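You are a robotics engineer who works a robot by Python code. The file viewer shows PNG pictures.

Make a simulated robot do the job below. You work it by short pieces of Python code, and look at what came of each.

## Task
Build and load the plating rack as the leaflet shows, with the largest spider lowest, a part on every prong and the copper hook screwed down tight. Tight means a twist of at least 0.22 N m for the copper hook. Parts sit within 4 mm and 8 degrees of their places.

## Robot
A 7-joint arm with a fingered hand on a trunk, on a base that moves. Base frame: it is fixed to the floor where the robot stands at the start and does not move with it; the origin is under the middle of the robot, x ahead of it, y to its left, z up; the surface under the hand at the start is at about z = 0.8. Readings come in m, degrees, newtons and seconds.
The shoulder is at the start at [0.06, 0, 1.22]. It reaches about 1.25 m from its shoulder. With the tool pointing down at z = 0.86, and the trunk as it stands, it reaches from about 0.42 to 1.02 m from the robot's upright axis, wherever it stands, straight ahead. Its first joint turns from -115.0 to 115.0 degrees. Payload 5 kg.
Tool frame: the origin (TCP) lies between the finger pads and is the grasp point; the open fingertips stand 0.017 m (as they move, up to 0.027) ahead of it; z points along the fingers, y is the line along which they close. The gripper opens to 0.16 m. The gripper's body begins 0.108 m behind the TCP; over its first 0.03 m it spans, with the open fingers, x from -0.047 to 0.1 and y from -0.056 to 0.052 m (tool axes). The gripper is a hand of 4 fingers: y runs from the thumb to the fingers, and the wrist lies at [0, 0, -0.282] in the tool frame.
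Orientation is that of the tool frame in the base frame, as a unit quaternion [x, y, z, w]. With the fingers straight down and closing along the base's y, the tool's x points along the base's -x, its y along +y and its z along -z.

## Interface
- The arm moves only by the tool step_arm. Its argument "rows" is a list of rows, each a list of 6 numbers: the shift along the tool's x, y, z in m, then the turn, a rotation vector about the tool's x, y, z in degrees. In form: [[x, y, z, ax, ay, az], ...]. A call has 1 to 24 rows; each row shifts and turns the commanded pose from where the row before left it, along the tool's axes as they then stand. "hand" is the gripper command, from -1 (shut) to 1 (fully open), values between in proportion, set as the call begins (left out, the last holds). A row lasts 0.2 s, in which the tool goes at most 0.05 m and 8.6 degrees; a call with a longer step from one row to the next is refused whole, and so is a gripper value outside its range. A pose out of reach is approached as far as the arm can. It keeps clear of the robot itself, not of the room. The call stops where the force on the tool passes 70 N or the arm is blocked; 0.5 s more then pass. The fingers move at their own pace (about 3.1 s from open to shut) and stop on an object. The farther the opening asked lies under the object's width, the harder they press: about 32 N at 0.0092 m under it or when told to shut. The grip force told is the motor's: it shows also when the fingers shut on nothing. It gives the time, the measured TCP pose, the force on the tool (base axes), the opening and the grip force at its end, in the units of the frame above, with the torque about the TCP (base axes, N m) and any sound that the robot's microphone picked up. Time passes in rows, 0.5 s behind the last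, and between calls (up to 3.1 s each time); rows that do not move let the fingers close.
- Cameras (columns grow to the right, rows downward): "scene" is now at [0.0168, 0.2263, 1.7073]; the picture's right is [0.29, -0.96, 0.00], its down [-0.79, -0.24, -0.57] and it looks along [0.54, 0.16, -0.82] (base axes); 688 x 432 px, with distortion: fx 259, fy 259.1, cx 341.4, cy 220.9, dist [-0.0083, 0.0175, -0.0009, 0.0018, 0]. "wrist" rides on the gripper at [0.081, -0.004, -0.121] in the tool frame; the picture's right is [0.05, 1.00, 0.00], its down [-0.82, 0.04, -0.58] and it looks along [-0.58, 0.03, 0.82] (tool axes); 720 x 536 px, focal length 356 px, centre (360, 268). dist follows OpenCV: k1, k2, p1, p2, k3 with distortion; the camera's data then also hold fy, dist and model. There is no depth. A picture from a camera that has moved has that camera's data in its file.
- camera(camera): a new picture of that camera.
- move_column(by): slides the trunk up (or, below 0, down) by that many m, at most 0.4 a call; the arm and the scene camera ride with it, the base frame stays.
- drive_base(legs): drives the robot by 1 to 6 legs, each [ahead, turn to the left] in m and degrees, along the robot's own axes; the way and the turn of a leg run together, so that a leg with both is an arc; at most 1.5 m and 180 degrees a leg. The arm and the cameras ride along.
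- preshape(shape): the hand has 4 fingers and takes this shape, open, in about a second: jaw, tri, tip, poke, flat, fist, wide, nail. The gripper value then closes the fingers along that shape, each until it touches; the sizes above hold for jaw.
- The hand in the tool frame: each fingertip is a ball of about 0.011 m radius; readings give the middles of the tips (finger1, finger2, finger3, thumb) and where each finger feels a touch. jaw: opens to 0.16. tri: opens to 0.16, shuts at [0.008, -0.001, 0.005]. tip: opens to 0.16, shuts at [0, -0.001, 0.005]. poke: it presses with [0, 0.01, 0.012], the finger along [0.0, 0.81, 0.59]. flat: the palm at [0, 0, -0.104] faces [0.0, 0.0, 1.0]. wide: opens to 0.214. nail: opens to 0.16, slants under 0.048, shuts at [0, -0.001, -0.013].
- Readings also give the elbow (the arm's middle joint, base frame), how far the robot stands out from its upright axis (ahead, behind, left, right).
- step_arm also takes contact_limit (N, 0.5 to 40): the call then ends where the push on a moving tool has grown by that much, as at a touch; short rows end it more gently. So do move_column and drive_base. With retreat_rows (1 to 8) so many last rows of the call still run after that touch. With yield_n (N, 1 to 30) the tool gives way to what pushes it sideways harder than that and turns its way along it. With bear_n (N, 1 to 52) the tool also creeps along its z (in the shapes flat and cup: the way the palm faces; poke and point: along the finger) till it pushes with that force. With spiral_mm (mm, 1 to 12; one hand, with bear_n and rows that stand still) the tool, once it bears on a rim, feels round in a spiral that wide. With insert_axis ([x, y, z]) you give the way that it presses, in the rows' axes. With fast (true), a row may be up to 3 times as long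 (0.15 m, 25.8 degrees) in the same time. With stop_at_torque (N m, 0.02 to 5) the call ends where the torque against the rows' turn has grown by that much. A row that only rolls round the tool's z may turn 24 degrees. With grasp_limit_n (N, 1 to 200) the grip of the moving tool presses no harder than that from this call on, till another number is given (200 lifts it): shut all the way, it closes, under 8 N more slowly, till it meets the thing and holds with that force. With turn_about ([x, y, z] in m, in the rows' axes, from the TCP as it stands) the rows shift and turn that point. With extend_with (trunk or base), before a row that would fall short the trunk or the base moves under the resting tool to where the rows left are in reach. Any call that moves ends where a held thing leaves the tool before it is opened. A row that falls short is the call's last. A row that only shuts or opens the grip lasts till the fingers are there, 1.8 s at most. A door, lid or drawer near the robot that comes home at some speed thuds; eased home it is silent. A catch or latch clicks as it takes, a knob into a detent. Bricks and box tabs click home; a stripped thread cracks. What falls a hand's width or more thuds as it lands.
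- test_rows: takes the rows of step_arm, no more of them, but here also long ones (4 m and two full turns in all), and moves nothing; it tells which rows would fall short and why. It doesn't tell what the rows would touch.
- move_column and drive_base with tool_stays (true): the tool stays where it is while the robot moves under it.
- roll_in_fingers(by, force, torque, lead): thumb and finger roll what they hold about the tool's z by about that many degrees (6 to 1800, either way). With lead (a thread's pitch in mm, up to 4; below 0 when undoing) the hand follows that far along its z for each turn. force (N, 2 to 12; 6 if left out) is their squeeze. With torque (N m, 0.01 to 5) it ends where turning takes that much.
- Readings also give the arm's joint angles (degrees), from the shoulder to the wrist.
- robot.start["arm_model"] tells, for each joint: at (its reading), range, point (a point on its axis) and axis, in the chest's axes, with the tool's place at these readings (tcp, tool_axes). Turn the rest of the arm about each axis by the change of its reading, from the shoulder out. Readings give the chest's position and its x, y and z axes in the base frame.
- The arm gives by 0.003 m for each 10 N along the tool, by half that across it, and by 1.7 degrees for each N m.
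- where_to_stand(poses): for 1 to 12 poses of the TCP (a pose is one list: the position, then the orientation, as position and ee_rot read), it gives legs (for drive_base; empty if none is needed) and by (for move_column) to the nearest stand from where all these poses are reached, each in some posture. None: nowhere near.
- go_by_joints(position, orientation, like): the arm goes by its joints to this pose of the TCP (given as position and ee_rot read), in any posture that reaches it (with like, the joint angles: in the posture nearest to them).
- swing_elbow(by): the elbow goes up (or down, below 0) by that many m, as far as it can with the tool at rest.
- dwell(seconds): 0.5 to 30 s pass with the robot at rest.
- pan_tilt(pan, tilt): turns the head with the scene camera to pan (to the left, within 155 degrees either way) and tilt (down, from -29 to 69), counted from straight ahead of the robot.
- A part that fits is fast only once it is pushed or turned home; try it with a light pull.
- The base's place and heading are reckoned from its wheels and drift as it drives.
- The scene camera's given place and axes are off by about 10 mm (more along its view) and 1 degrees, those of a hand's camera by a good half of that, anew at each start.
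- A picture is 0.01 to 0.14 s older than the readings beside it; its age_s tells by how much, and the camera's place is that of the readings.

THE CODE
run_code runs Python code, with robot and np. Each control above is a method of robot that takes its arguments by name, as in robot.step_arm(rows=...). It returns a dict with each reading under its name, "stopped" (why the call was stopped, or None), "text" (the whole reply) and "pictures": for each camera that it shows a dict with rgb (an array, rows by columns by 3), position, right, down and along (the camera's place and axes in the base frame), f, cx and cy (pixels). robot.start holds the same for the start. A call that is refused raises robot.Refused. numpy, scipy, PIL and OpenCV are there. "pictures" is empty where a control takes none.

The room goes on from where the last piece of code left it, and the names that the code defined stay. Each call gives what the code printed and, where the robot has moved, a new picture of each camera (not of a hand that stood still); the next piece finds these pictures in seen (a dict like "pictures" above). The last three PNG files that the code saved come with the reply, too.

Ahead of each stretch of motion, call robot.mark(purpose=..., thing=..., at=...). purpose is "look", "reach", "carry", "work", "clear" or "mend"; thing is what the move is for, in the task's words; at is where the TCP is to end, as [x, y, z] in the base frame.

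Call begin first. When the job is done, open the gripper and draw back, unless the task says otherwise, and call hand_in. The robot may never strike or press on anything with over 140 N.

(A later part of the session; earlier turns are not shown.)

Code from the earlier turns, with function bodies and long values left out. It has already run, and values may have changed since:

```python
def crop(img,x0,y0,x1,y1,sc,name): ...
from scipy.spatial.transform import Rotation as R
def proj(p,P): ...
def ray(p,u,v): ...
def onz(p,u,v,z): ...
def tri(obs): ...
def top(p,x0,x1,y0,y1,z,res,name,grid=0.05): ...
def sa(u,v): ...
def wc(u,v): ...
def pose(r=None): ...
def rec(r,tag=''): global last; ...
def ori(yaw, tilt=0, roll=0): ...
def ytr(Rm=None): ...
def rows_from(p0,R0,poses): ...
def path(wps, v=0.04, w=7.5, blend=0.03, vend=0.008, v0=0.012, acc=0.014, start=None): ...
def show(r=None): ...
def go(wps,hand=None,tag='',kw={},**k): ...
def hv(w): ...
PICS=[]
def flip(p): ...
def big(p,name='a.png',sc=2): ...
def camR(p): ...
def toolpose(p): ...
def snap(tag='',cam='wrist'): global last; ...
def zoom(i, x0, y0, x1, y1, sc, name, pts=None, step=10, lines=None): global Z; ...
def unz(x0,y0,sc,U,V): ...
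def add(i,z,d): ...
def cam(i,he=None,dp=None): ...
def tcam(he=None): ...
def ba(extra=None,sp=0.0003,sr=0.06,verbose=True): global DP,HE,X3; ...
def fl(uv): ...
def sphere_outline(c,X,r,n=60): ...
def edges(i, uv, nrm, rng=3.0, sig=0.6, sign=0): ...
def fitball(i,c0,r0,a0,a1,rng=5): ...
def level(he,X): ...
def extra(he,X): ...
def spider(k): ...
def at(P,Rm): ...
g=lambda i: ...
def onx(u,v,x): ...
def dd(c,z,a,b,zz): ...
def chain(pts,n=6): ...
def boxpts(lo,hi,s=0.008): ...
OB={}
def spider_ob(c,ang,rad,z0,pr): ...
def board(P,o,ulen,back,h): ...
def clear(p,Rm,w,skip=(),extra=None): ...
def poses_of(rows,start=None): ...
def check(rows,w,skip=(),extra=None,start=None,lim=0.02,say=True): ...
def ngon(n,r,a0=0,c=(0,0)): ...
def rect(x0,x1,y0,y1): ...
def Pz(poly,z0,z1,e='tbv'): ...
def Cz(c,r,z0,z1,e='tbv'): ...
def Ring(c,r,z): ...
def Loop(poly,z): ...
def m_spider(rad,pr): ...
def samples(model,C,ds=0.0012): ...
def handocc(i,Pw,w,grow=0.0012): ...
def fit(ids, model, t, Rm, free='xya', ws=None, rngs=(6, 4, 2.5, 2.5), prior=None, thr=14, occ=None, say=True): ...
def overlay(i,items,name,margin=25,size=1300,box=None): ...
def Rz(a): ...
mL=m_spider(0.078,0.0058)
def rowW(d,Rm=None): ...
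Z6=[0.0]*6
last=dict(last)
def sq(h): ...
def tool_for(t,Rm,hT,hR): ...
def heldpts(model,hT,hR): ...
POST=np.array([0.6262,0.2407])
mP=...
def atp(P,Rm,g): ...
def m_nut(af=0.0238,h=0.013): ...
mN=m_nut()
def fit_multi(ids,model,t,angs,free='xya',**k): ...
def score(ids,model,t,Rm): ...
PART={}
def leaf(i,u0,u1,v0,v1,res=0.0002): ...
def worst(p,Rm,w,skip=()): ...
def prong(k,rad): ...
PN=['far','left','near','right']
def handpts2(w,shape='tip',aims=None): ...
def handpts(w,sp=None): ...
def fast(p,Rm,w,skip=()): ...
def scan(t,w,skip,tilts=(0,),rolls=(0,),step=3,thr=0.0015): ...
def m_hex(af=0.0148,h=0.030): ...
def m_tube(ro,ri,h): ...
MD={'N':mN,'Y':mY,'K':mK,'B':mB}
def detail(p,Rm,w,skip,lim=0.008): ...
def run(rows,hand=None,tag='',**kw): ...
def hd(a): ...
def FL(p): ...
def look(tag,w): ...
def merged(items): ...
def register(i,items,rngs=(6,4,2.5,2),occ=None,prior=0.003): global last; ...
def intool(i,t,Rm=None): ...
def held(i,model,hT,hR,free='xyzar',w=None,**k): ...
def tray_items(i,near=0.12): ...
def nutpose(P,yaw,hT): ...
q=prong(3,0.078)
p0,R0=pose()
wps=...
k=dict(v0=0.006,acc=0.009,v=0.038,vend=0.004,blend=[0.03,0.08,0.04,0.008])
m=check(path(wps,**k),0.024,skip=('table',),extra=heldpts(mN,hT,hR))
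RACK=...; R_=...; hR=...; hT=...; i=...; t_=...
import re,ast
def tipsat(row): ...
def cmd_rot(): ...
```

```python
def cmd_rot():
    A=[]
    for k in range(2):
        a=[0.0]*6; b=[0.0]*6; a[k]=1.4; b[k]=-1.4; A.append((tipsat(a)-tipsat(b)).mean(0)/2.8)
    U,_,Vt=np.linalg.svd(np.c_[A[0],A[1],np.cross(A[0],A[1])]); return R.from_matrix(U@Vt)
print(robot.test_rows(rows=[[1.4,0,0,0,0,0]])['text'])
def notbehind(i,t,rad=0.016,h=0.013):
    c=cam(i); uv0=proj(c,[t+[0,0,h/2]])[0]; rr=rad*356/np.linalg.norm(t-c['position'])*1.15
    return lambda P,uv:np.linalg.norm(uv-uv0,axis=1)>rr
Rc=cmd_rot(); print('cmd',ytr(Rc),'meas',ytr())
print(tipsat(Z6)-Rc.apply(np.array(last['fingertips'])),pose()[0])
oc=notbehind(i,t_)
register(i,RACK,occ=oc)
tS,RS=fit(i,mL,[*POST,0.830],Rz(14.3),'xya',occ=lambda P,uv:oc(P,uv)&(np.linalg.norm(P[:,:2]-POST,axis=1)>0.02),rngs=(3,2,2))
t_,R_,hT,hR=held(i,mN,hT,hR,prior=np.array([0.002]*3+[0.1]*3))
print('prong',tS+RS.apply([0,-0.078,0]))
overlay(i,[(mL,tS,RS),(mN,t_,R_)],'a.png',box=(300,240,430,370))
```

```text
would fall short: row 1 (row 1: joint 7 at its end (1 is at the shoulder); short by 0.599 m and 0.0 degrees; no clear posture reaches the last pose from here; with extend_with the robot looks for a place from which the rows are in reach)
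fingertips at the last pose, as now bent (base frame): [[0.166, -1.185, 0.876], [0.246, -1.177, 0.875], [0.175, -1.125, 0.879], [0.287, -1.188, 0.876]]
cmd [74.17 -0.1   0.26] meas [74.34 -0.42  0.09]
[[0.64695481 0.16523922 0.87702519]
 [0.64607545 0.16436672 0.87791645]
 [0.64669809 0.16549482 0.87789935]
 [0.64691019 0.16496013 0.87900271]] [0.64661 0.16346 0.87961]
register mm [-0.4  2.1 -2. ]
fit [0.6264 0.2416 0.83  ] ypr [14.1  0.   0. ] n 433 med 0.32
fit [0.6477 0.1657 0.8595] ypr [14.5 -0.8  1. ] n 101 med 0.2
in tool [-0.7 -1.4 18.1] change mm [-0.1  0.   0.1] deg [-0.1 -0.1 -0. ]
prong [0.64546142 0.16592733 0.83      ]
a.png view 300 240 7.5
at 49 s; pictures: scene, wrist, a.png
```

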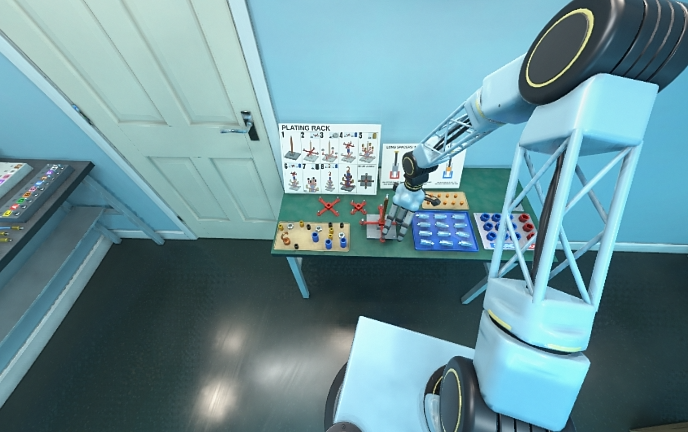

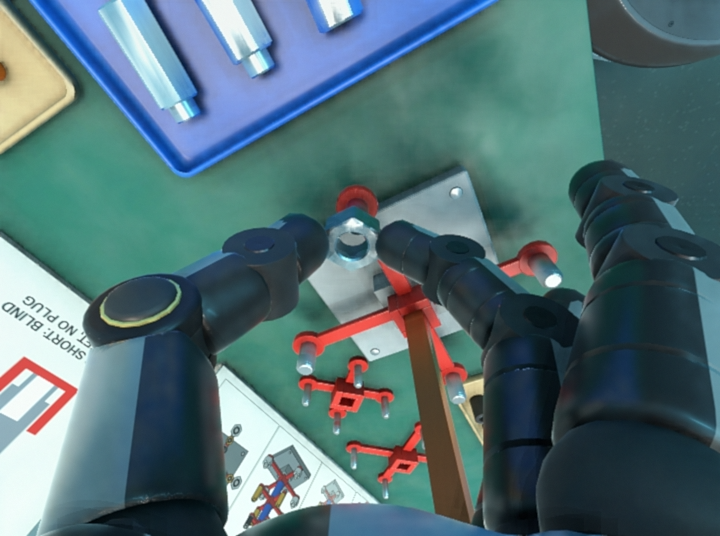

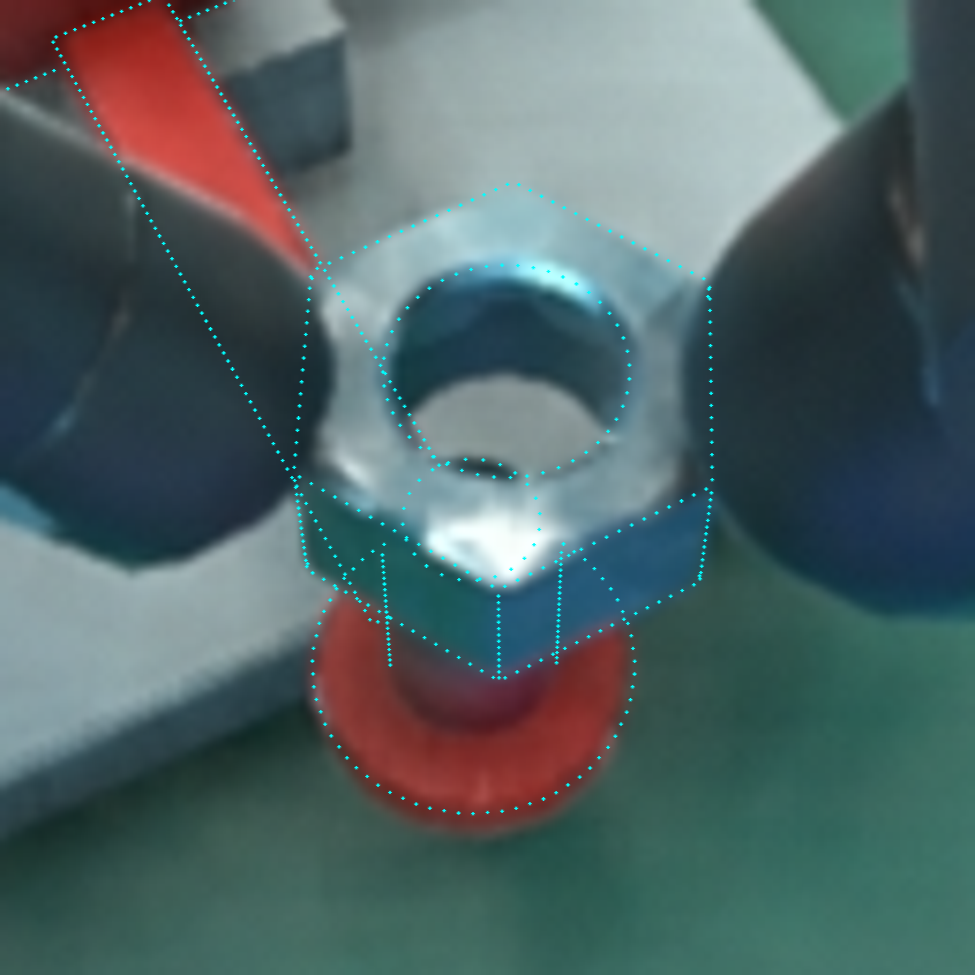

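```python
def cmd_query():
    Rc=cmd_rot(); T=[tipsat([0.0,0.0,0.0,*v]).mean(0) for v in ([0,0,0],[180.0,0,0],[0,180.0,0],[0,0,180.0])]
    return np.mean(T,0),Rc
CMD=cmd_query(); print(CMD[0],ytr(CMD[1]))
def run(rows,hand=None,tag='',**kw):
    global CMD
    while rows:
        a=dict(kw)
        if hand is not None: a['hand']=hand; hand=None
        n=len(rows) if len(rows)<=24 else (len(rows)+1)//2
        r=rec(robot.step_arm(rows=rows[:n],**a),tag)
        if r['stopped'] or any(k in kw for k in ('bear_n','yield_n')): CMD=cmd_query()
        else:
            p,Rm=CMD
            for w in rows[:n]: p=p+Rm.apply(w[:3]); Rm=Rm*R.from_rotvec(w[3:],degrees=True)
            CMD=(p,Rm)
        rows=rows[n:]
        if r['stopped']: break
    show(r); print('   cmd',np.round(CMD[0],4),ytr(CMD[1])); return r
def plan(wps,**k): return path(wps,start=CMD,**k)
def chk(rows,w,**k): return check(rows,w,start=CMD,**k)
def rel(ds,**k): return plan([(CMD[0]+np.array(d,float),CMD[1]) for d in ds],**k)
SLOW=dict(v0=0.004,acc=0.002,v=0.005,vend=0.002,blend=0.001)
pr=tS+RS.apply([0,-0.078,0.004]); d=pr-t_; print(d)
r=run(rel([[d[0],d[1],-0.002],[d[0],d[1],d[2]-0.001]],**SLOW),contact_limit=2.5,tag='seatN')
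i=look('seatN',0.024)
t_,R_,hT,hR=held(i,mN,hT,hR,prior=np.array([0.002]*3+[0.1]*3)); oc=notbehind(i,t_); register(i,RACK,occ=oc)
t_,R_,hT,hR=held(i,mN,hT,hR,prior=np.array([0.002]*3+[0.1]*3))
overlay(i,[(mL,tS,RS),(mN,t_,R_)],'a.png',box=(300,230,430,360))
```

```text
[0.6465    0.1650625 0.877875 ] [74.17 -0.1   0.26]
[-0.0022202   0.00021173 -0.02547286]
t 50.4 p [0.6434, 0.1637, 0.8623] ytr [74.47 -0.23  0.46] F [0.3, 0.6, 1.1] T [0.08, 0.13, 0.02] w 0.0209 gf 7.2 stop stopped in row 6: the force on the tool changed by as much as was asked; the commanded pose now lies on the row's line, as far along as the tool got
    fingertips: [[0.0301, 0.0943, 0.0045], [-0.0005, 0.0189, 0.006], [-0.0304, 0.1029, 0.0013], [-0.0003, -0.0229, 0.0049]]
    touch: [-, [-0.0003, 0.0111, 0.0057], [-0.0308, 0.1018, 0.0104], [-0.0003, -0.0135, 0.0063]]
    joint angles: [-1.4, 46.0, 17.9, 111.3, -28.6, 27.5, -124.4]
    joints allow a turn about the tool's z of: [360.0, -80.0]
    stopped in row 6: the force on the tool changed by as much as was asked; the commanded pose now lies on the row's line, as far along as the tool got
   cmd [0.6441 0.1652 0.8618] [74.17 -0.11  0.26]
pic 21 seatN [0.6432 0.164  0.8629] [74.34 -0.18  0.38]
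fit [0.6444 0.164  0.8451] ypr [14.9 -0.3  1.1] n 97 med 0.22
in tool [-0.4 -1.3 17.8] change mm [ 0.3  0.1 -0.4] deg [-0.2  0.4 -0.4]
register mm [-0.2  2.  -2.2]
fit [0.6442 0.166  0.8429] ypr [15.  -0.2  1.2] n 98 med 0.22
in tool [-0.3 -1.3 17.7] change mm [ 0.   0.  -0.1] deg [-0.1  0.  -0.1]
a.png view 300 230 7.5
at 50 s; pictures: scene, wrist, a.png
```

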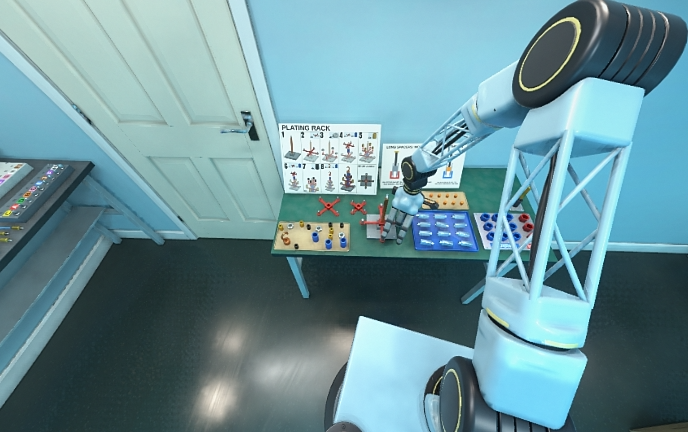

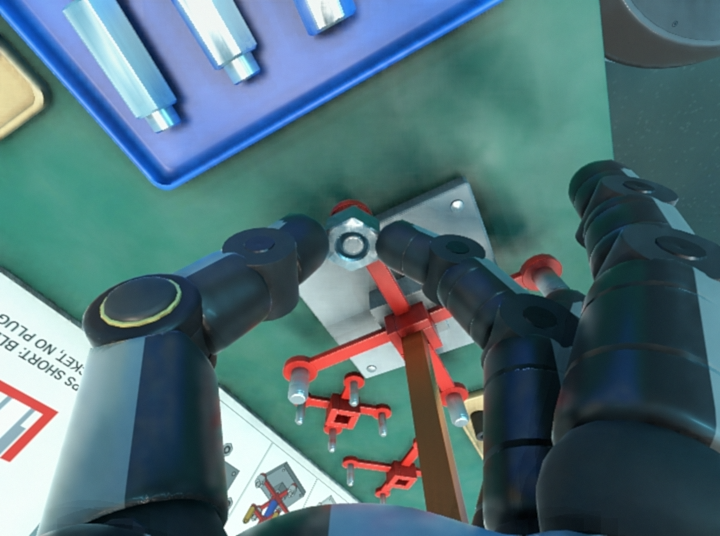

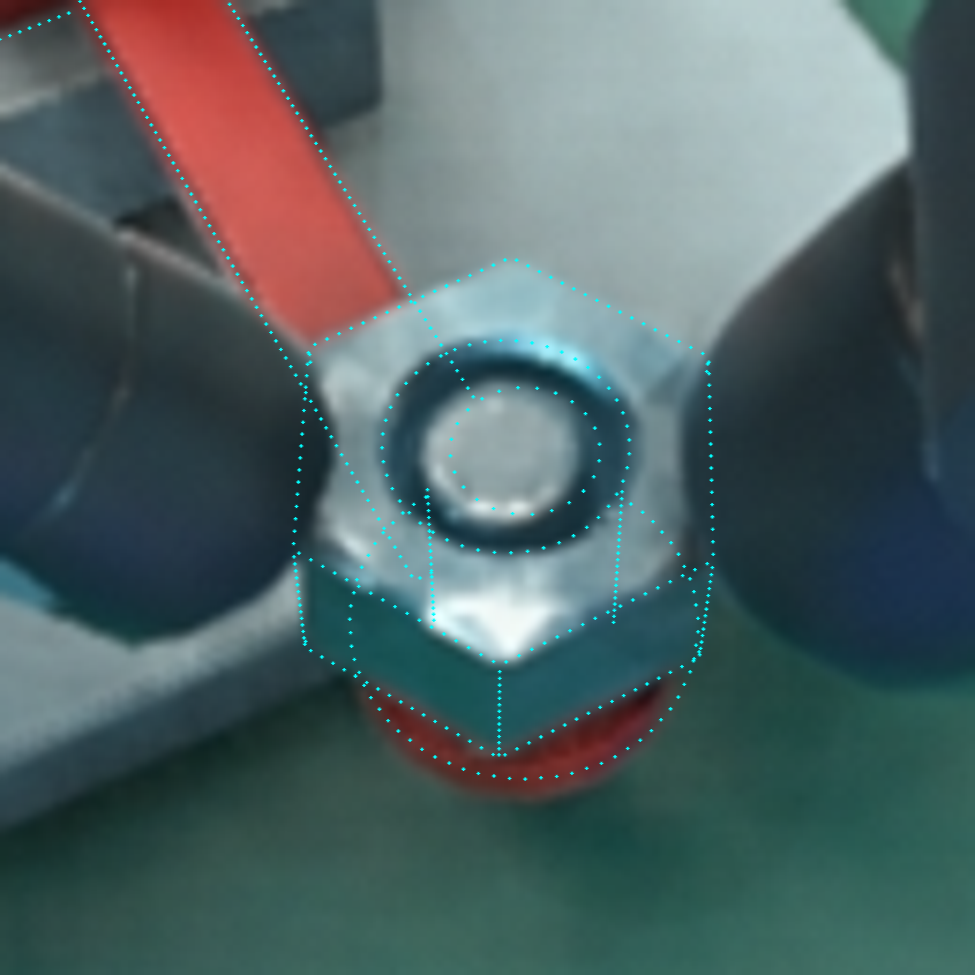

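```python
AIMS=(0.05,0.025,0.0)
def rack_ob(name,rad,z0,pr):
    o=spider_ob(POST,14,rad,z0,pr); OB[name]=[c for c in o if not (abs(c[2]-pr)<1e-9 and c[4]-c[3]>0.02)]
    for k in range(4): OB[name+PN[k]]=[(*prong(k,rad),pr,z0,z0+0.0245)]
rack_ob('spL',0.078,0.830,0.006)
OB['nut_right']=[(*prong(3,0.078),0.0135,0.834,0.8475)]
def placescan(k,rad,z,w,name,step=10,tilt=0):
    o=[]
    sv=OB[name]; q=prong(k,rad)
    OB[name]=[c for c in sv if np.linalg.norm(np.array(c[:2])-q)>0.03]
    for y in range(-226,134,step):
        d,n=fast(*at([*q,z],ori(y,tilt)),w,skip=(name+PN[k],))
        if d>0.004: o.append((y,round(d*1e3),str(n)))
    OB[name]=sv; return [(a,int(b),c) for a,b,c in o]
for k in range(3): print(PN[k],placescan(k,0.078,0.834+0.013,0.03,'spL'))
```

```text
far [(-176, 9, 'nut_right/spare'), (-166, 20, 'post/th'), (-156, 18, 'post/body'), (-146, 15, 'post/body'), (-136, 9, 'post/body'), (-16, 7, 'post/body')]
left [(-86, 14, 'spL/spare'), (-76, 18, 'spS/spare'), (-66, 13, 'spS/spare'), (-56, 15, 'post/body'), (-46, 9, 'post/body')]
near [(-196, 7, 'post/body'), (4, 14, 'B3/spare'), (14, 18, 'B3/spare'), (24, 18, 'B3/spare'), (34, 14, 'B3/spare'), (44, 9, 'post/body')]
at 50 s; pictures: none, as the robot has not moved
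```

```python
tN=PART['N3'][0]; yN=73
p0,R0=CMD
w1=[(p0+[0,0,0.035],R0)]
robot.mark(purpose='clear',thing='steel nut',at=FL(w1[-1][0]))
r=run([Z6]+plan(w1,v0=0.006,acc=0.008,v=0.02,vend=0.01),hand=hv(0.033),tag='relN')
i=look('relN',0.033); register(i,RACK,occ=notbehind(i,np.r_[prong(3,0.078),0.834]))
t_,R_=fit(i,mN,[*prong(3,0.078),0.834],Rz(14.5),'xyzar',prior=np.array([0.003]*3+[0.1]*3)); print(prong(3,0.078))
overlay(i,[(mN,t_,R_)],'a.png',margin=60)
wps=[(np.array([0.585,0.135,0.90]),ori(74)),(np.array([0.50,0.25,0.90]),ori(74)),at([tN[0],tN[1],0.895],ori(yN)),at([tN[0],tN[1],0.863],ori(yN))]
k=dict(v0=0.012,acc=0.012,v=0.04,vend=0.005,blend=[0.05,0.06,0.025])
rows=plan(wps,**k); m=chk(rows,0.033)
if m>0.005 and abs(t_[2]-0.834)<0.003:
    robot.mark(purpose='reach',thing='steel nut',at=FL(at([tN[0],tN[1],0.818],ori(yN))[0]))
    r=run(rows,tag='overN3'); i=look('overN3',0.033); register(i,tray_items(i))
    t_,R_=fit(i,mN,*PART['N3'],'xya',rngs=(4,3,2)); overlay(i,tray_items(i,0.09),'b.png')
```

```text
t 52.7 p [0.6436, 0.1651, 0.8964] ytr [ 7.431e+01 -2.500e-01  5.000e-02] F [0.4, 0.2, 0.4] T [0.02, 0.01, 0.03] w 0.0339 gf 0.1 stop None
    fingertips: [[0.0304, 0.1231, -0.0129], [-0.0001, 0.0268, 0.0057], [-0.0294, 0.1198, -0.0104], [-0.0001, -0.0286, 0.0035]]
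    joint angles: [-0.2, 42.7, 19.7, 111.9, -27.6, 30.2, -125.0]
    joints allow a turn about the tool's z of: [360.0, -80.0]
   cmd [0.6441 0.1652 0.8968] [74.17 -0.11  0.26]
pic 22 relN [0.6444 0.1666 0.8979] [ 7.435e+01 -2.800e-01  1.000e-02]
register mm [-1.1  0.4 -2.5]
fit [0.6447 0.1664 0.8337] ypr [12.6 -2.9  1.2] n 140 med 0.35
[0.64506991 0.16501693]
a.png view 282 251 5.571
rows 12 end [0.5366 0.3854 0.868 ] [73. -0.  0.] clear mm: [('B3', np.float64(11.4), 'f2', 11), ('B2', np.float64(13.4), 'spare', 11), ('post', np.float64(14.3), 'body', 0)]
t 55.5 p [0.5383, 0.3857, 0.8681] ytr [73.17 -0.18  0.14] F [-0.3, -0.4, 0.8] T [0.04, -0.01, -0.02] w 0.0337 gf 0.0 stop None
    fingertips: [[0.0302, 0.1255, -0.0153], [-0.0001, 0.0268, 0.0057], [-0.0301, 0.1233, -0.0134], [-0.0001, -0.0286, 0.0035]]
    joint angles: [-26.1, 45.4, 16.1, 110.6, -24.9, 27.6, -103.4]
    joints allow a turn about the tool's z of: [350.0, -100.0]
   cmd [0.5366 0.3854 0.868 ] [73. -0.  0.]
pic 23 overN3 [0.5371 0.3851 0.8687] [ 7.33e+01 -6.00e-02  1.40e-01]
register mm [-0.3  0.5  0.8]
fit [0.5375 0.3848 0.8055] ypr [-22.2   0.    0. ] n 102 med 0.32
b.png view 185 199 4.012
at 56 s; pictures: scene, wrist, a.png, b.png
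```

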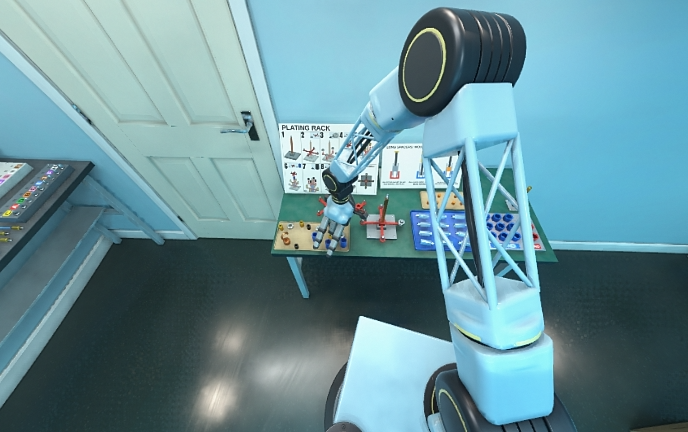

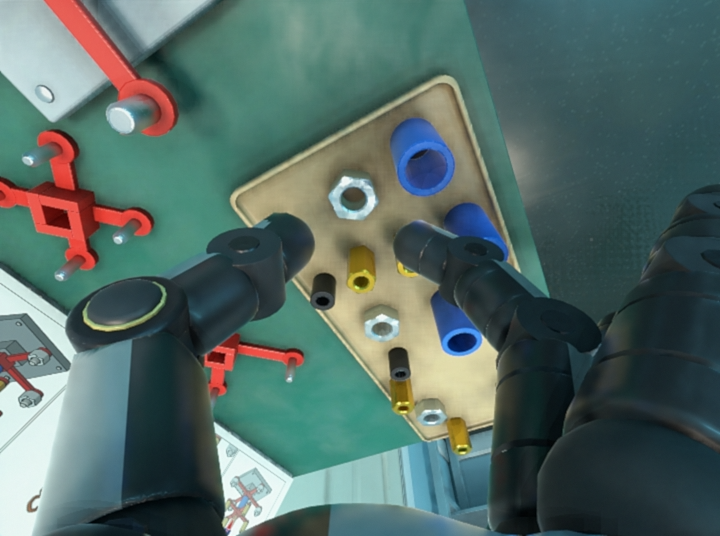

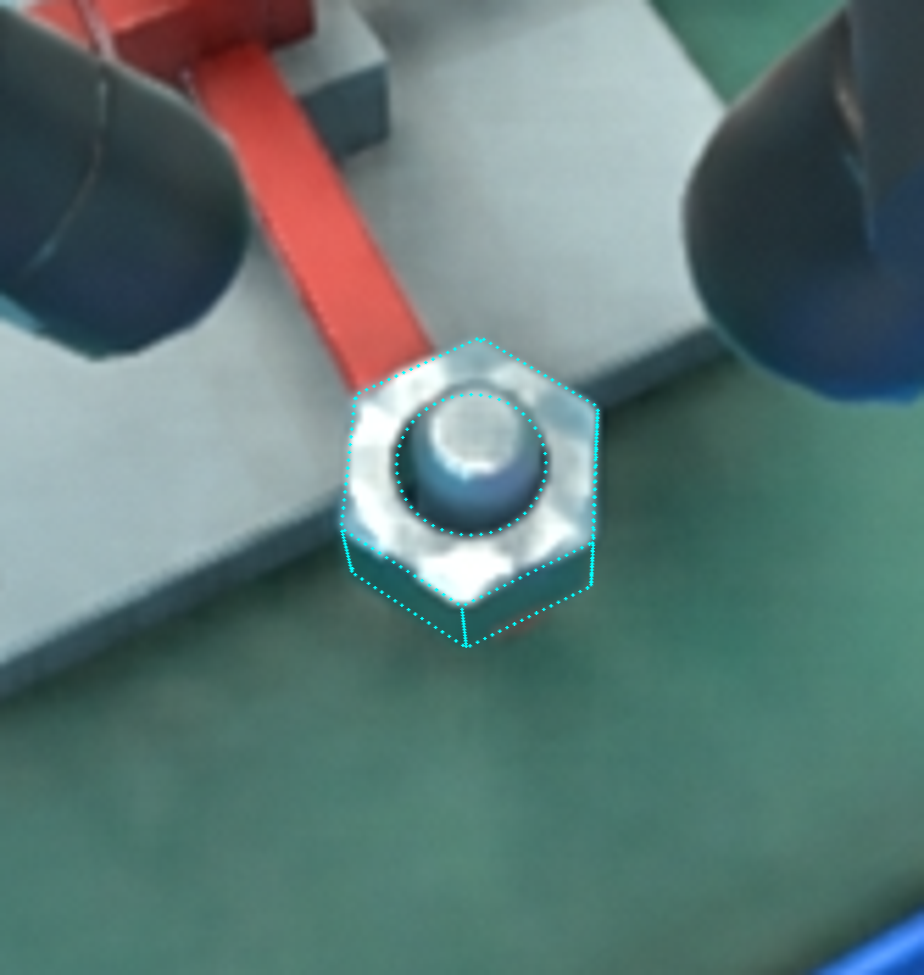

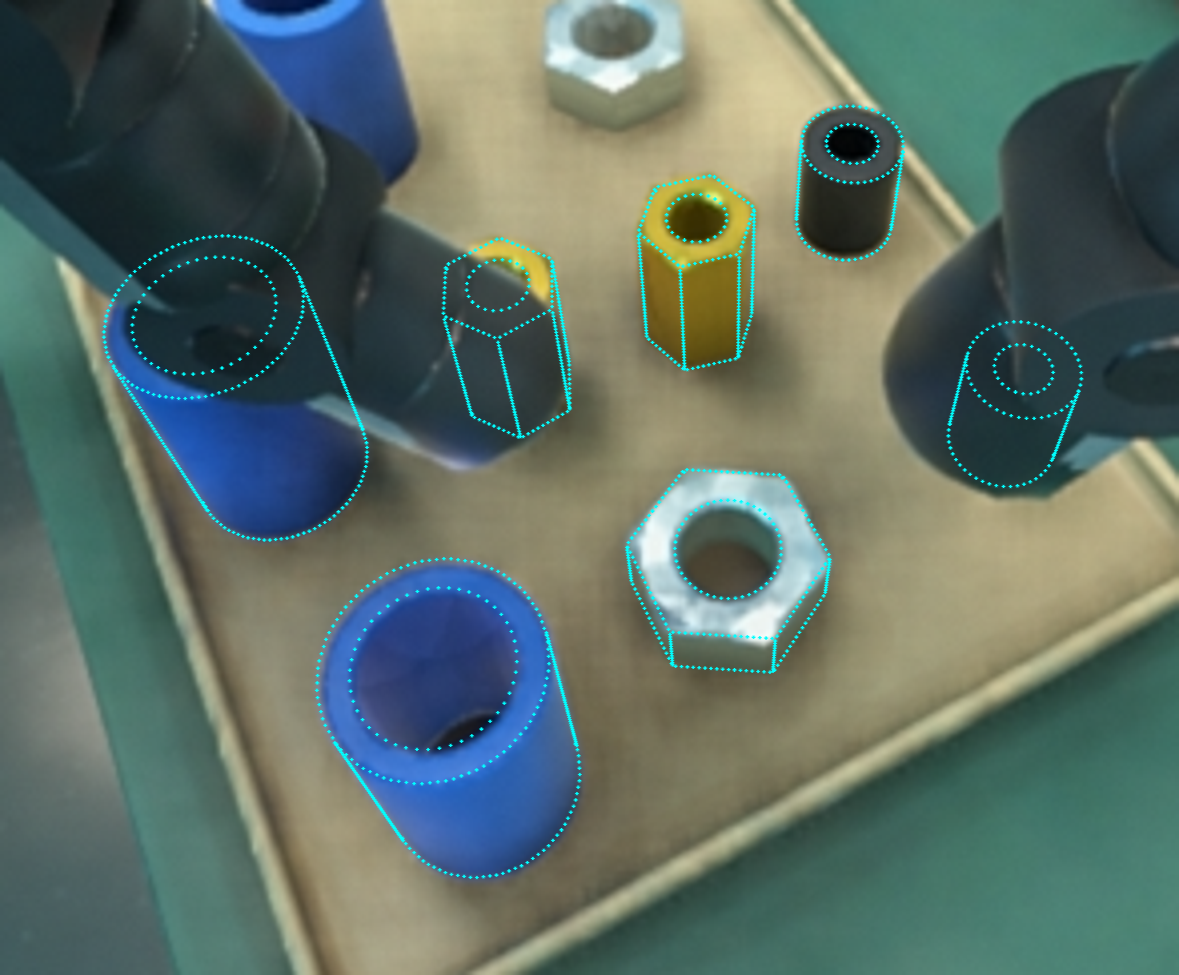

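```python
for n in ('B2','B3','K1','Y3'):
    try:
        a,b=fit(i,MD[n[0]],*PART[n],'xy',rngs=(3,2),prior=np.array([0.001]*6)); print(n,np.round((a-PART[n][0])*1e3,1))
    except Exception as e: print(n,'hidden')
for y in (72,73,74,75):
  for ro in (0,2):
    Rm=ori(y,0,ro); P=np.r_[t_[:2],0.8175]-Rm.apply([0,0.001,0])
    for AIMS in ((0.05,),(0.025,0.0)):
        print(y,ro,AIMS,[(a,float(b),c) for a,b,c in detail(*at(P,Rm),0.0337 if len(AIMS)==1 else 0.026,('N3','table'))])
AIMS=(0.05,0.025,0.0)
```

```text
fit [0.4777 0.421  0.8055] ypr [0. 0. 0.] n 71 med 0.14
B2 [0.  0.1 0. ]
fit [0.5002 0.367  0.8055] ypr [0. 0. 0.] n 161 med 0.21
B3 [ 0.3 -0.5  0. ]
fit [0.5835 0.3979 0.8055] ypr [0. 0. 0.] n 2 med 0.0
K1 [0. 0. 0.]
fit [0.5137 0.4253 0.8055] ypr [19.7  0.   0. ] n 14 med 0.37
Y3 [-1.   0.4  0. ]
72 0 (0.05,) [('B2', -0.3, 'f2'), ('rim', 2.7, 'th'), ('B3', 4.2, 'f2'), ('K1', 5.9, 'th')]
72 0 (0.025, 0.0) [('rim', -3.4, 'spare'), ('B2', -0.5, 'spare'), ('B3', 4.0, 'f2'), ('K1', 6.9, 'th')]
72 2 (0.05,) [('B2', 1.4, 'f2'), ('rim', 2.8, 'th'), ('B3', 4.2, 'f2'), ('K1', 5.7, 'th')]
72 2 (0.025, 0.0) [('rim', -0.2, 'spare'), ('B2', 0.3, 'spare'), ('B3', 3.9, 'f2'), ('K1', 6.5, 'th')]
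73 0 (0.05,) [('B2', 0.3, 'f2'), ('rim', 3.3, 'th'), ('B3', 3.7, 'f2'), ('K1', 5.3, 'th')]
73 0 (0.025, 0.0) [('rim', -3.5, 'spare'), ('B2', -0.8, 'spare'), ('B3', 3.4, 'f2'), ('K1', 6.4, 'th')]
73 2 (0.05,) [('B2', 1.9, 'f2'), ('rim', 3.3, 'th'), ('B3', 3.6, 'f2'), ('K1', 5.1, 'th')]
73 2 (0.025, 0.0) [('rim', -0.2, 'spare'), ('B2', -0.1, 'spare'), ('B3', 3.4, 'f2'), ('K1', 5.9, 'th')]
74 0 (0.05,) [('B2', 0.8, 'f2'), ('B3', 3.1, 'f2'), ('rim', 3.9, 'th'), ('K1', 4.7, 'th')]
74 0 (0.025, 0.0) [('rim', -3.5, 'spare'), ('B2', -1.2, 'spare'), ('B3', 2.8, 'f2'), ('K1', 5.9, 'th')]
74 2 (0.05,) [('B2', 2.4, 'f2'), ('B3', 3.1, 'f2'), ('rim', 3.6, 'th'), ('K1', 4.5, 'th')]
74 2 (0.025, 0.0) [('B2', -0.3, 'spare'), ('rim', -0.2, 'spare'), ('B3', 2.8, 'f2'), ('K1', 5.4, 'th')]
75 0 (0.05,) [('B2', 1.4, 'f2'), ('B3', 2.5, 'f2'), ('rim', 4.1, 'th'), ('K1', 4.2, 'th')]
75 0 (0.025, 0.0) [('rim', -3.4, 'spare'), ('B2', -1.4, 'spare'), ('B3', 2.2, 'f2'), ('K1', 5.4, 'th')]
75 2 (0.05,) [('B3', 2.5, 'f2'), ('B2', 3.0, 'f2'), ('K1', 3.9, 'th'), ('rim', 4.0, 'th')]
75 2 (0.025, 0.0) [('B2', -0.6, 'spare'), ('rim', -0.2, 'spare'), ('B3', 2.2, 'f2'), ('K1', 4.9, 'th')]
at 56 s; pictures: none, as the robot has not moved
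```

```python
def off(): return CMD[0]-pose()[0]
def atc(P,Rm,g=None):
    p,Rm=at(P,Rm) if g is None else atp(P,Rm,g); return p+off(),Rm
print(off())
Rm=ori(73.5,0,3); P=np.r_[t_[:2],0.8187]-Rm.apply([0,0.0008,0])
wps=[atc(P+[0,0,0.03],Rm),atc(P,Rm)]
k=dict(v0=0.005,acc=0.002,v=0.005,vend=0.002,blend=0.003)
rows=plan(wps,**k); AIMS=(0.05,); m=chk(rows,0.0337,skip=('N3','table')); AIMS=(0.05,0.025,0.0)
r=run(rows,contact_limit=2,tag='downN3')
i=look('downN3',0.0337); register(i,tray_items(i))
t_,R_=fit(i,mN,t_,R_,'xya',rngs=(4,3,2)); print('nut top in tool',np.round(intool(i,t_+[0,0,0.013])[0]*1e3,1))
overlay(i,tray_items(i,0.075),'a.png')
```

```text
[-0.00020139 -0.00024038 -0.00156181]
rows 10 end [0.5374 0.3845 0.8221] [73.5  0.   3. ] clear mm: [('B2', np.float64(2.6), 'f2', 9), ('rim', np.float64(2.9), 'th', 9), ('B3', np.float64(3.1), 'f2', 5), ('K1', np.float64(4.8), 'th', 9), ('Y3', np.float64(12.2), 'f2', 8)]
t 58.2 p [0.5387, 0.3856, 0.8231] ytr [73.65 -0.09  2.93] F [0.7, -0.7, 0.8] T [-0.05, -0.05, -0.02] w 0.034 gf 0.0 stop stopped in row 10: the force on the tool changed by as much as was asked; the commanded pose now lies on the row's line, as far along as the tool got
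    fingertips: [[0.0302, 0.1255, -0.0153], [-0.0001, 0.0268, 0.0057], [-0.0301, 0.1233, -0.0134], [-0.0001, -0.0286, 0.0035]]
    touch: [-, -, -, [0.0011, -0.0334, 0.0186]]
    joint angles: [-24.3, 50.5, 17.0, 108.5, -25.2, 26.2, -105.2]
    joints allow a turn about the tool's z of: [350.0, -100.0]
    stopped in row 10: the force on the tool changed by as much as was asked; the commanded pose now lies on the row's line, as far along as the tool got
   cmd [0.5377 0.3846 0.8242] [7.351e+01 2.000e-02 2.970e+00]
pic 24 downN3 [0.5378 0.3855 0.8243] [7.367e+01 3.000e-02 2.730e+00]
register mm [-0.5 -0.5  1. ]
fit [0.5373 0.3848 0.8055] ypr [-21.9   0.    0. ] n 116 med 0.4
nut top in tool [ 0.2 -0.3  6.8]
a.png view 147 142 3.571
at 58 s; pictures: scene, wrist, a.png
```

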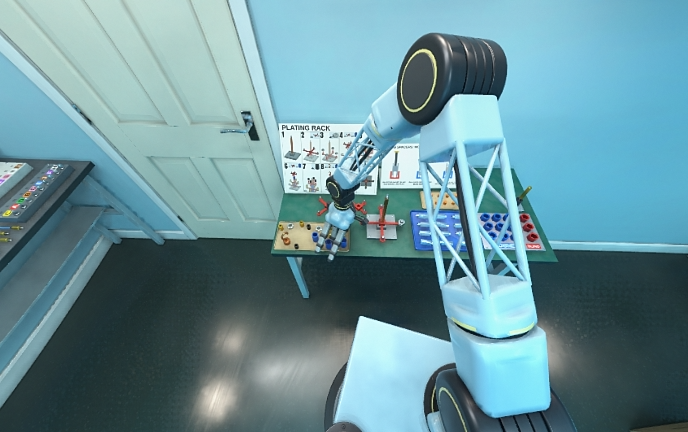

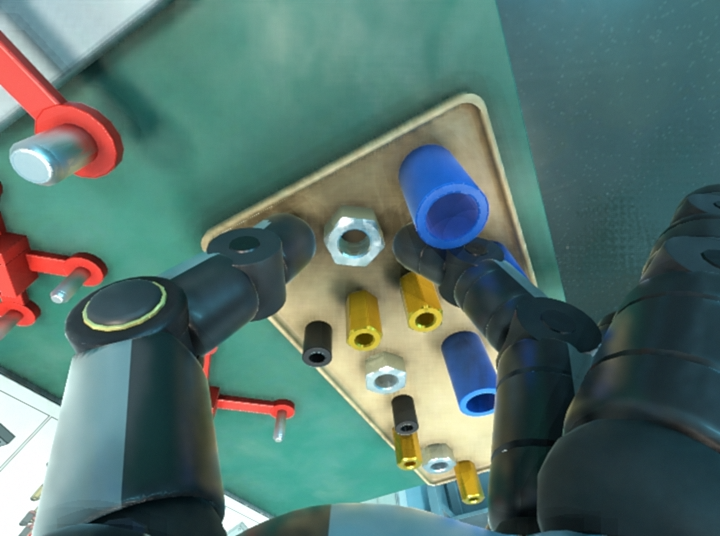

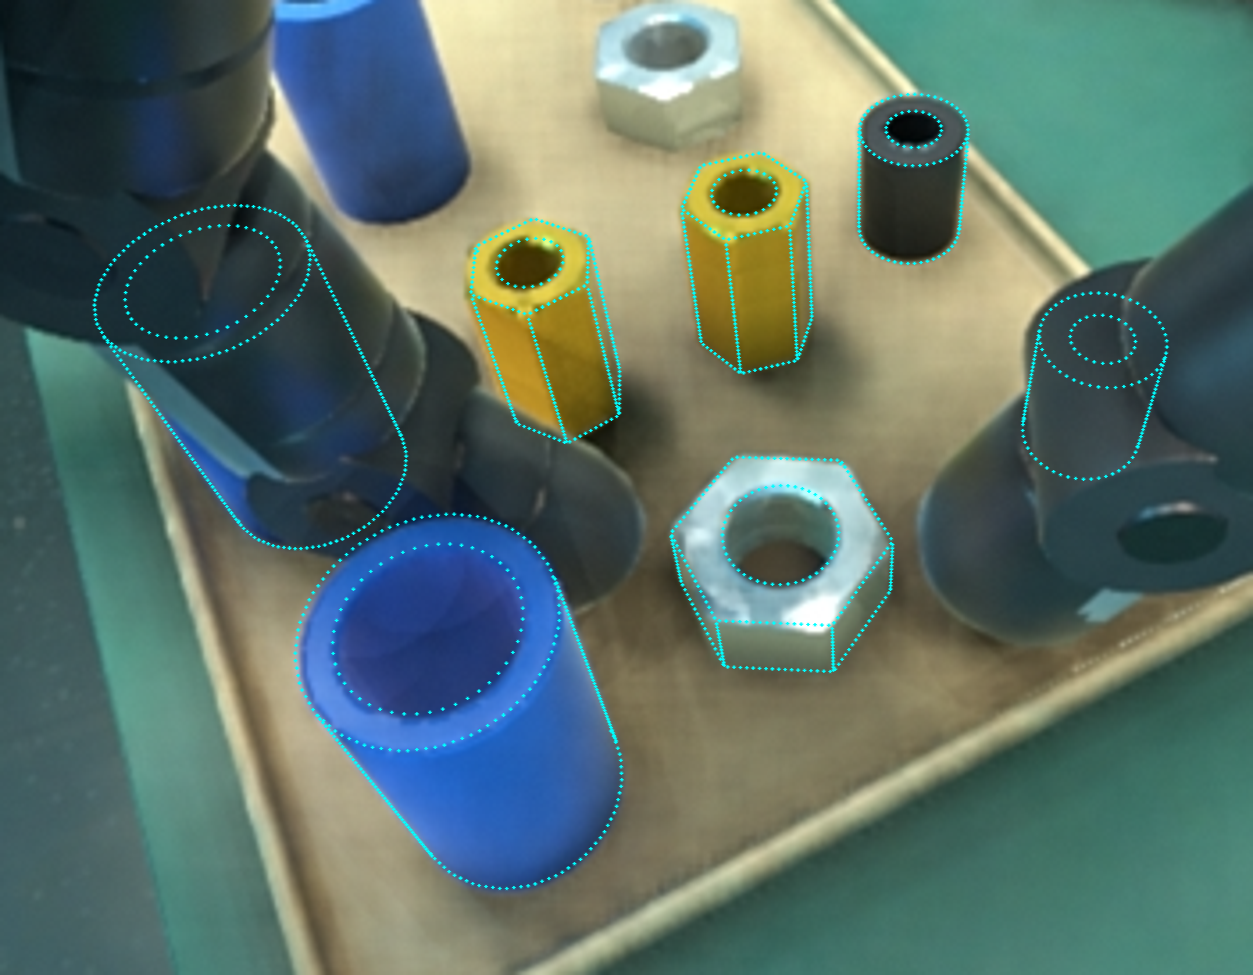

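```python
p0,R0=CMD; piv=np.array([0,-0.033,0.0185]); Q=p0+R0.apply(piv)+[0,0,-0.0006]
ps=[atp(Q,ori(73.5,0,ro),piv) for ro in (2.5,2.0,1.5,1.2)]
rows=rows_from(p0,R0,ps)+[Z6]*3+rows_from(*ps[-1],[(ps[-1][0]+[0,0,z],ps[-1][1]) for z in (0.002,0.006,0.012)])
r=run(rows,hand=hv(0.017),grasp_limit_n=7,tag='gripN3')
i=look('gripN3',0.026); register(i,[it for it in tray_items(i) if it[1] is not PART['N3'][0]])
hT=np.array([0,-0.0012,0.0185]); hR=R.from_quat(PICS[i]['q']).inv()*R_
t_,R_,hT,hR=held(i,mN,hT,hR,prior=np.array([0.002]*3+[0.1]*3))
overlay(i,[(mN,t_,R_)]+[(MD[n[0]],*PART[n]) for n in ('B3','B2','Y3')],'a.png')
```

```text
t 60.6 p [0.537, 0.3836, 0.8348] ytr [7.358e+01 4.000e-02 1.400e+00] F [0.4, 0.5, -0.9] T [0.02, 0.03, -0.02] w 0.0237 gf 3.0 stop None
    fingertips: [[0.0297, 0.1073, -0.002], [-0.0001, 0.02, 0.0053], [-0.0302, 0.1063, -0.0024], [-0.0006, -0.0242, 0.0046]]
    touch: [-, [-0.0024, 0.0123, 0.0075], -, [0.0004, -0.0139, 0.0061]]
    joint angles: [-25.6, 48.8, 16.0, 109.7, -25.7, 25.6, -103.7]
    joints allow a turn about the tool's z of: [350.0, -100.0]
   cmd [0.5372 0.3848 0.8347] [73.5 -0.   1.2]
pic 25 gripN3 [0.5357 0.3844 0.834 ] [73.61  0.21  1.36]
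register mm [-0.1  0.5  2.3]
fit [0.5372 0.387  0.818 ] ypr [-32.7  -0.4   1.8] n 118 med 0.24
in tool [-2.5 -1.4 18.4] change mm [-2.5 -0.2 -0.1] deg [ 0.8 -1.9 10.7]
a.png view 162 188 4.185
at 61 s; pictures: scene, wrist, a.png
```

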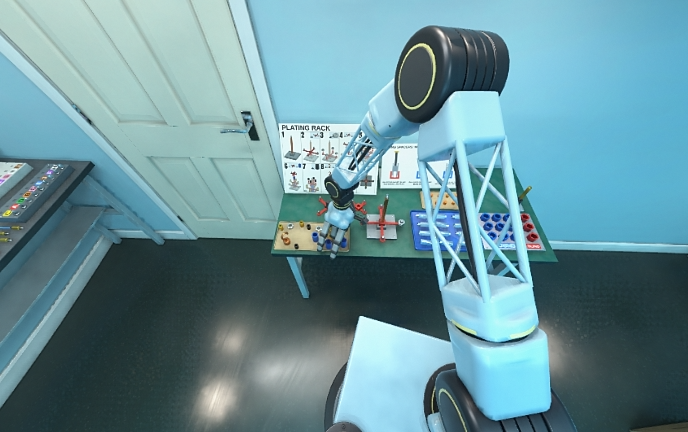

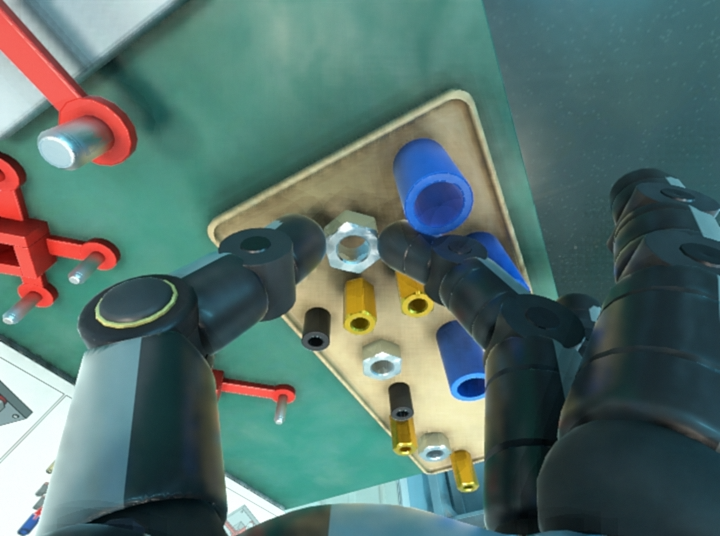

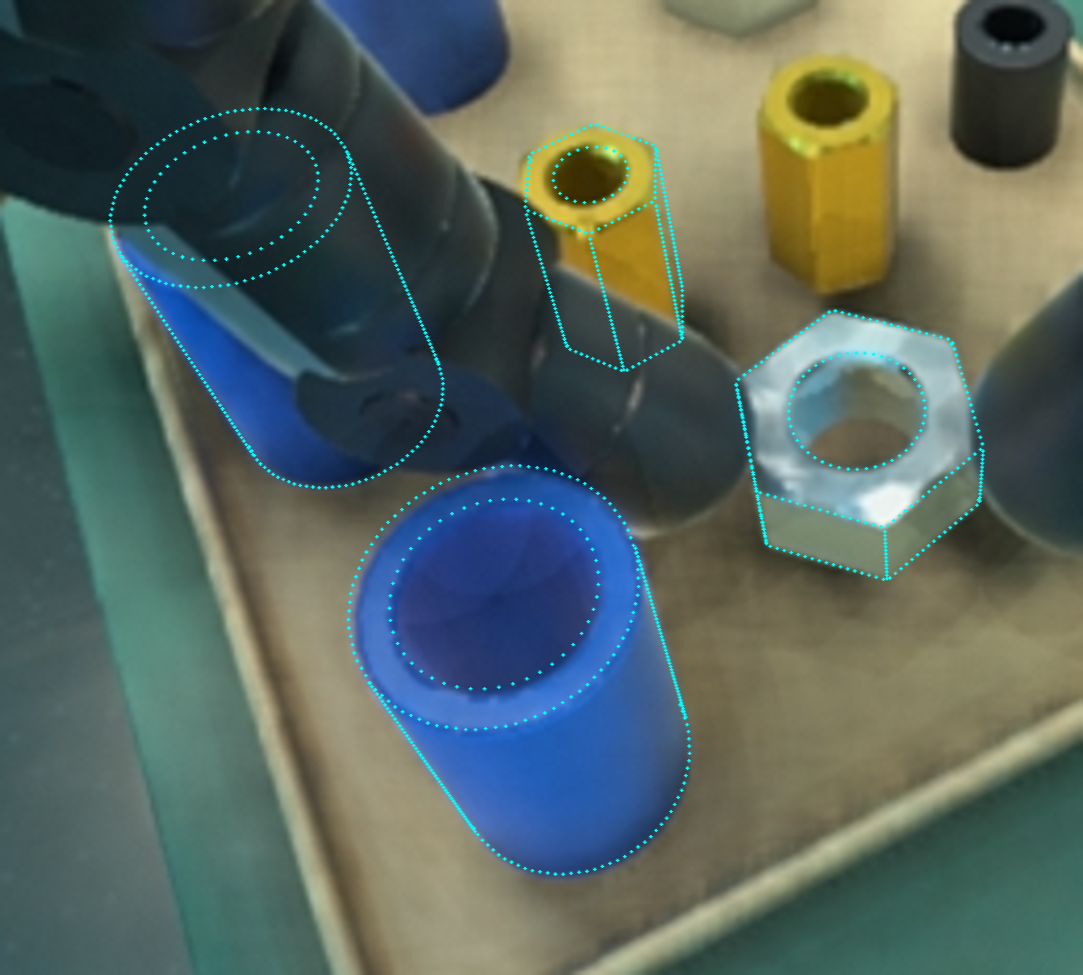

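```python
i=look('gripN3b',0.026)
t_,R_,hT,hR=held(i,mN,hT,hR,prior=np.array([0.002]*3+[0.1]*3))
overlay(i,[(mN,t_,R_)],'a.png',margin=50)
```

```text
pic 26 gripN3b [0.5357 0.3844 0.834 ] [73.61  0.21  1.36]
fit [0.5373 0.3866 0.8155] ypr [-32.7   0.    1.7] n 120 med 0.24
in tool [-2.5 -1.4 18.5] change mm [-0.1  0.   0.1] deg [-0.4 -0.   0. ]
a.png view 287 211 5.945
at 61 s; pictures: a.png
```

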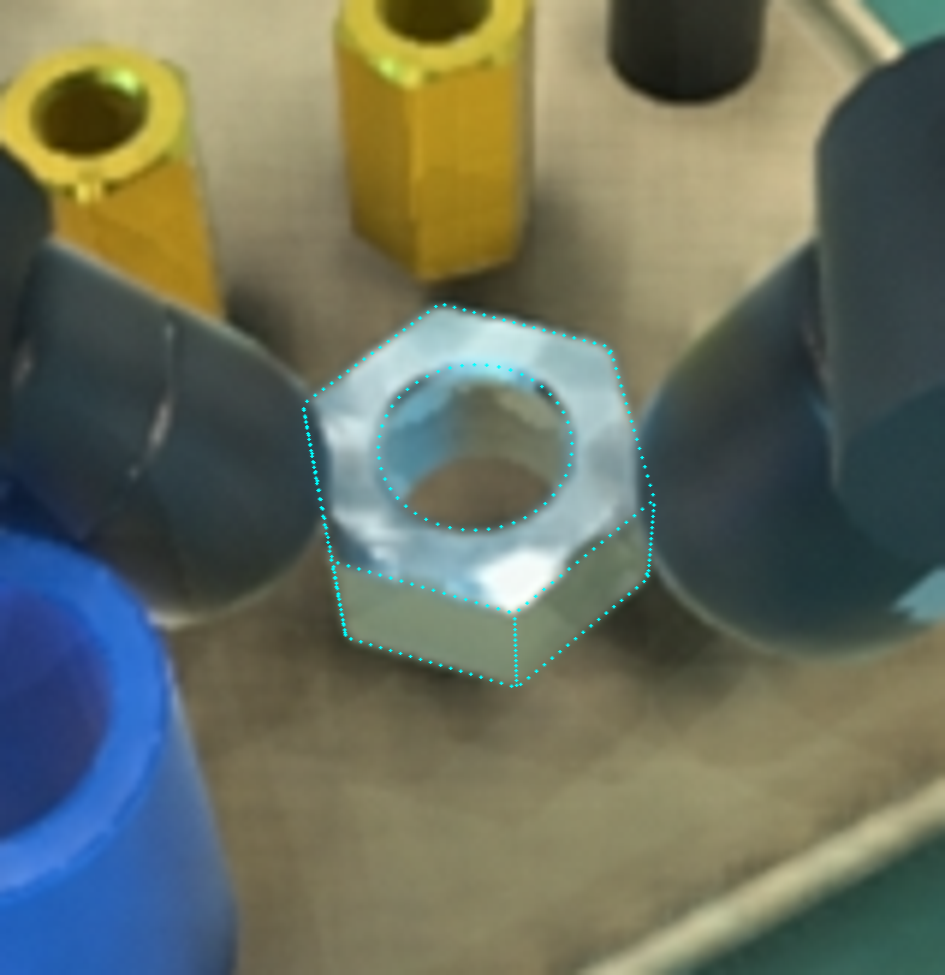

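```python
del OB['N3']; del PART['N3']
def place_pose(P,yaw,hT,hR,tilt=0):
    # tool pose with the held part upright at P and the hand's heading near yaw
    R0=ori(yaw,tilt); ax=(R0*hR).apply([0,0,1]); v=np.cross(ax,[0,0,1]); Rt=R.from_rotvec(v/np.linalg.norm(v)*np.arcsin(np.linalg.norm(v)))*R0
    return np.array(P,float)-Rt.apply(hT),Rt
q=prong(2,0.078); p0,R0=CMD
fin=place_pose([*q,0.861],8,hT,hR); print(ytr(fin[1]))
wps=[(p0+[0,0,0.055],R0),(np.array([0.505,0.27,0.895]),ori(30)),(fin[0]+[0,0,0.014],fin[1]),fin]
k=dict(v0=0.006,acc=0.009,v=0.036,vend=0.004,blend=[0.02,0.05,0.012])
rows=plan(wps,**k); m=chk(rows,0.025,skip=('table','rim'),extra=heldpts(mN,hT,hR))
NUTS=[(mN,np.r_[prong(3,0.078),0.834],Rz(13))]
def over(model,seat,mdl_sp,z0,rad,k,items,w,name='a.png',hrad=0.016,hh=0.013):
    global hT,hR,t_,R_,tS,RS,i
    i=look('over',w); pri=np.array([0.002]*3+[0.1]*3)
    t_,R_,hT,hR=held(i,model,hT,hR,prior=pri,say=False); oc=notbehind(i,t_,hrad,hh); register(i,items,occ=oc)
    tS,RS=fit(i,mdl_sp,[*POST,z0],Rz(14.2),'xya',occ=lambda P,uv:oc(P,uv)&(np.linalg.norm(P[:,:2]-POST,axis=1)>0.02),rngs=(3,2,2),prior=np.array([0.001]*3+[0.03]*3))
    t_,R_,hT,hR=held(i,model,hT,hR,prior=pri)
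    pr=tS+(RS*Rz(90*k)).apply([rad,0,0.004]); print('to go mm',np.round((pr-t_)*1e3,1))
    u=fl(proj(cam(i),[t_])[0]); overlay(i,[(mdl_sp,tS,RS),(model,t_,R_)],name,box=(int(u[0]-80),int(u[1]-85),int(u[0]+80),int(u[1]+65)))
    return pr-t_
if m>0.002:
    robot.mark(purpose='carry',thing='steel nut',at=FL(fin[0]-[0,0,0.027]))
    r=run(rows,tag='overPn')
    d=over(mN,0.834,mL,0.830,0.078,2,RACK+NUTS,0.025)
```

```text
[ 8.02 -1.43  1.82]
rows 15 end [0.5483 0.2223 0.8796] [ 8.02 -1.43  1.82] clear mm: [('B3', np.float64(3.0), 'f2', 0), ('B2', np.float64(3.9), 'spare', 0), ('K1', np.float64(9.9), 'th', 0), ('spLnear', np.float64(10.1), 'held', 14), ('Y3', np.float64(12.6), 'f2', 0), ('post', np.float64(18.5), 'body', 14)]
t 64.1 p [0.547, 0.2222, 0.8792] ytr [ 8.05 -1.49  1.71] F [0.6, -0.2, 0.1] T [0.02, 0.0, 0.0] w 0.0212 gf 7.2 stop None
    fingertips: [[0.0304, 0.0954, 0.0036], [-0.0001, 0.02, 0.0053], [-0.0293, 0.0965, 0.0044], [0.0003, -0.0229, 0.0042]]
    touch: [-, [-0.0022, 0.0123, 0.0078], -, [0.0005, -0.0131, 0.0073]]
    joint angles: [-18.9, 38.9, 5.3, 121.8, -3.7, 20.4, -71.5]
    joints allow a turn about the tool's z of: [310.0, -160.0]
   cmd [0.5483 0.2223 0.8796] [ 8.02 -1.43  1.82]
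pic 27 over [0.5473 0.2222 0.88  ] [ 8.06 -1.36  1.67]
in tool [-2.7 -1.  19.1] change mm [-0.2  0.4  0.6] deg [0.  0.1 0.1]
register mm [ 1.   0.7 -2.3]
fit [0.6256 0.2416 0.83  ] ypr [14.8  0.   0. ] n 240 med 0.42
fit [0.5506 0.2227 0.8584] ypr [-98.4  -0.2  -0. ] n 116 med 0.21
in tool [-2.7 -1.  19.1] change mm [ 0. -0. -0.] deg [0. 0. 0.]
to go mm [ -0.5  -1.1 -24.4]
a.png view 286 215 6.5
at 64 s; pictures: scene, wrist, a.png
```

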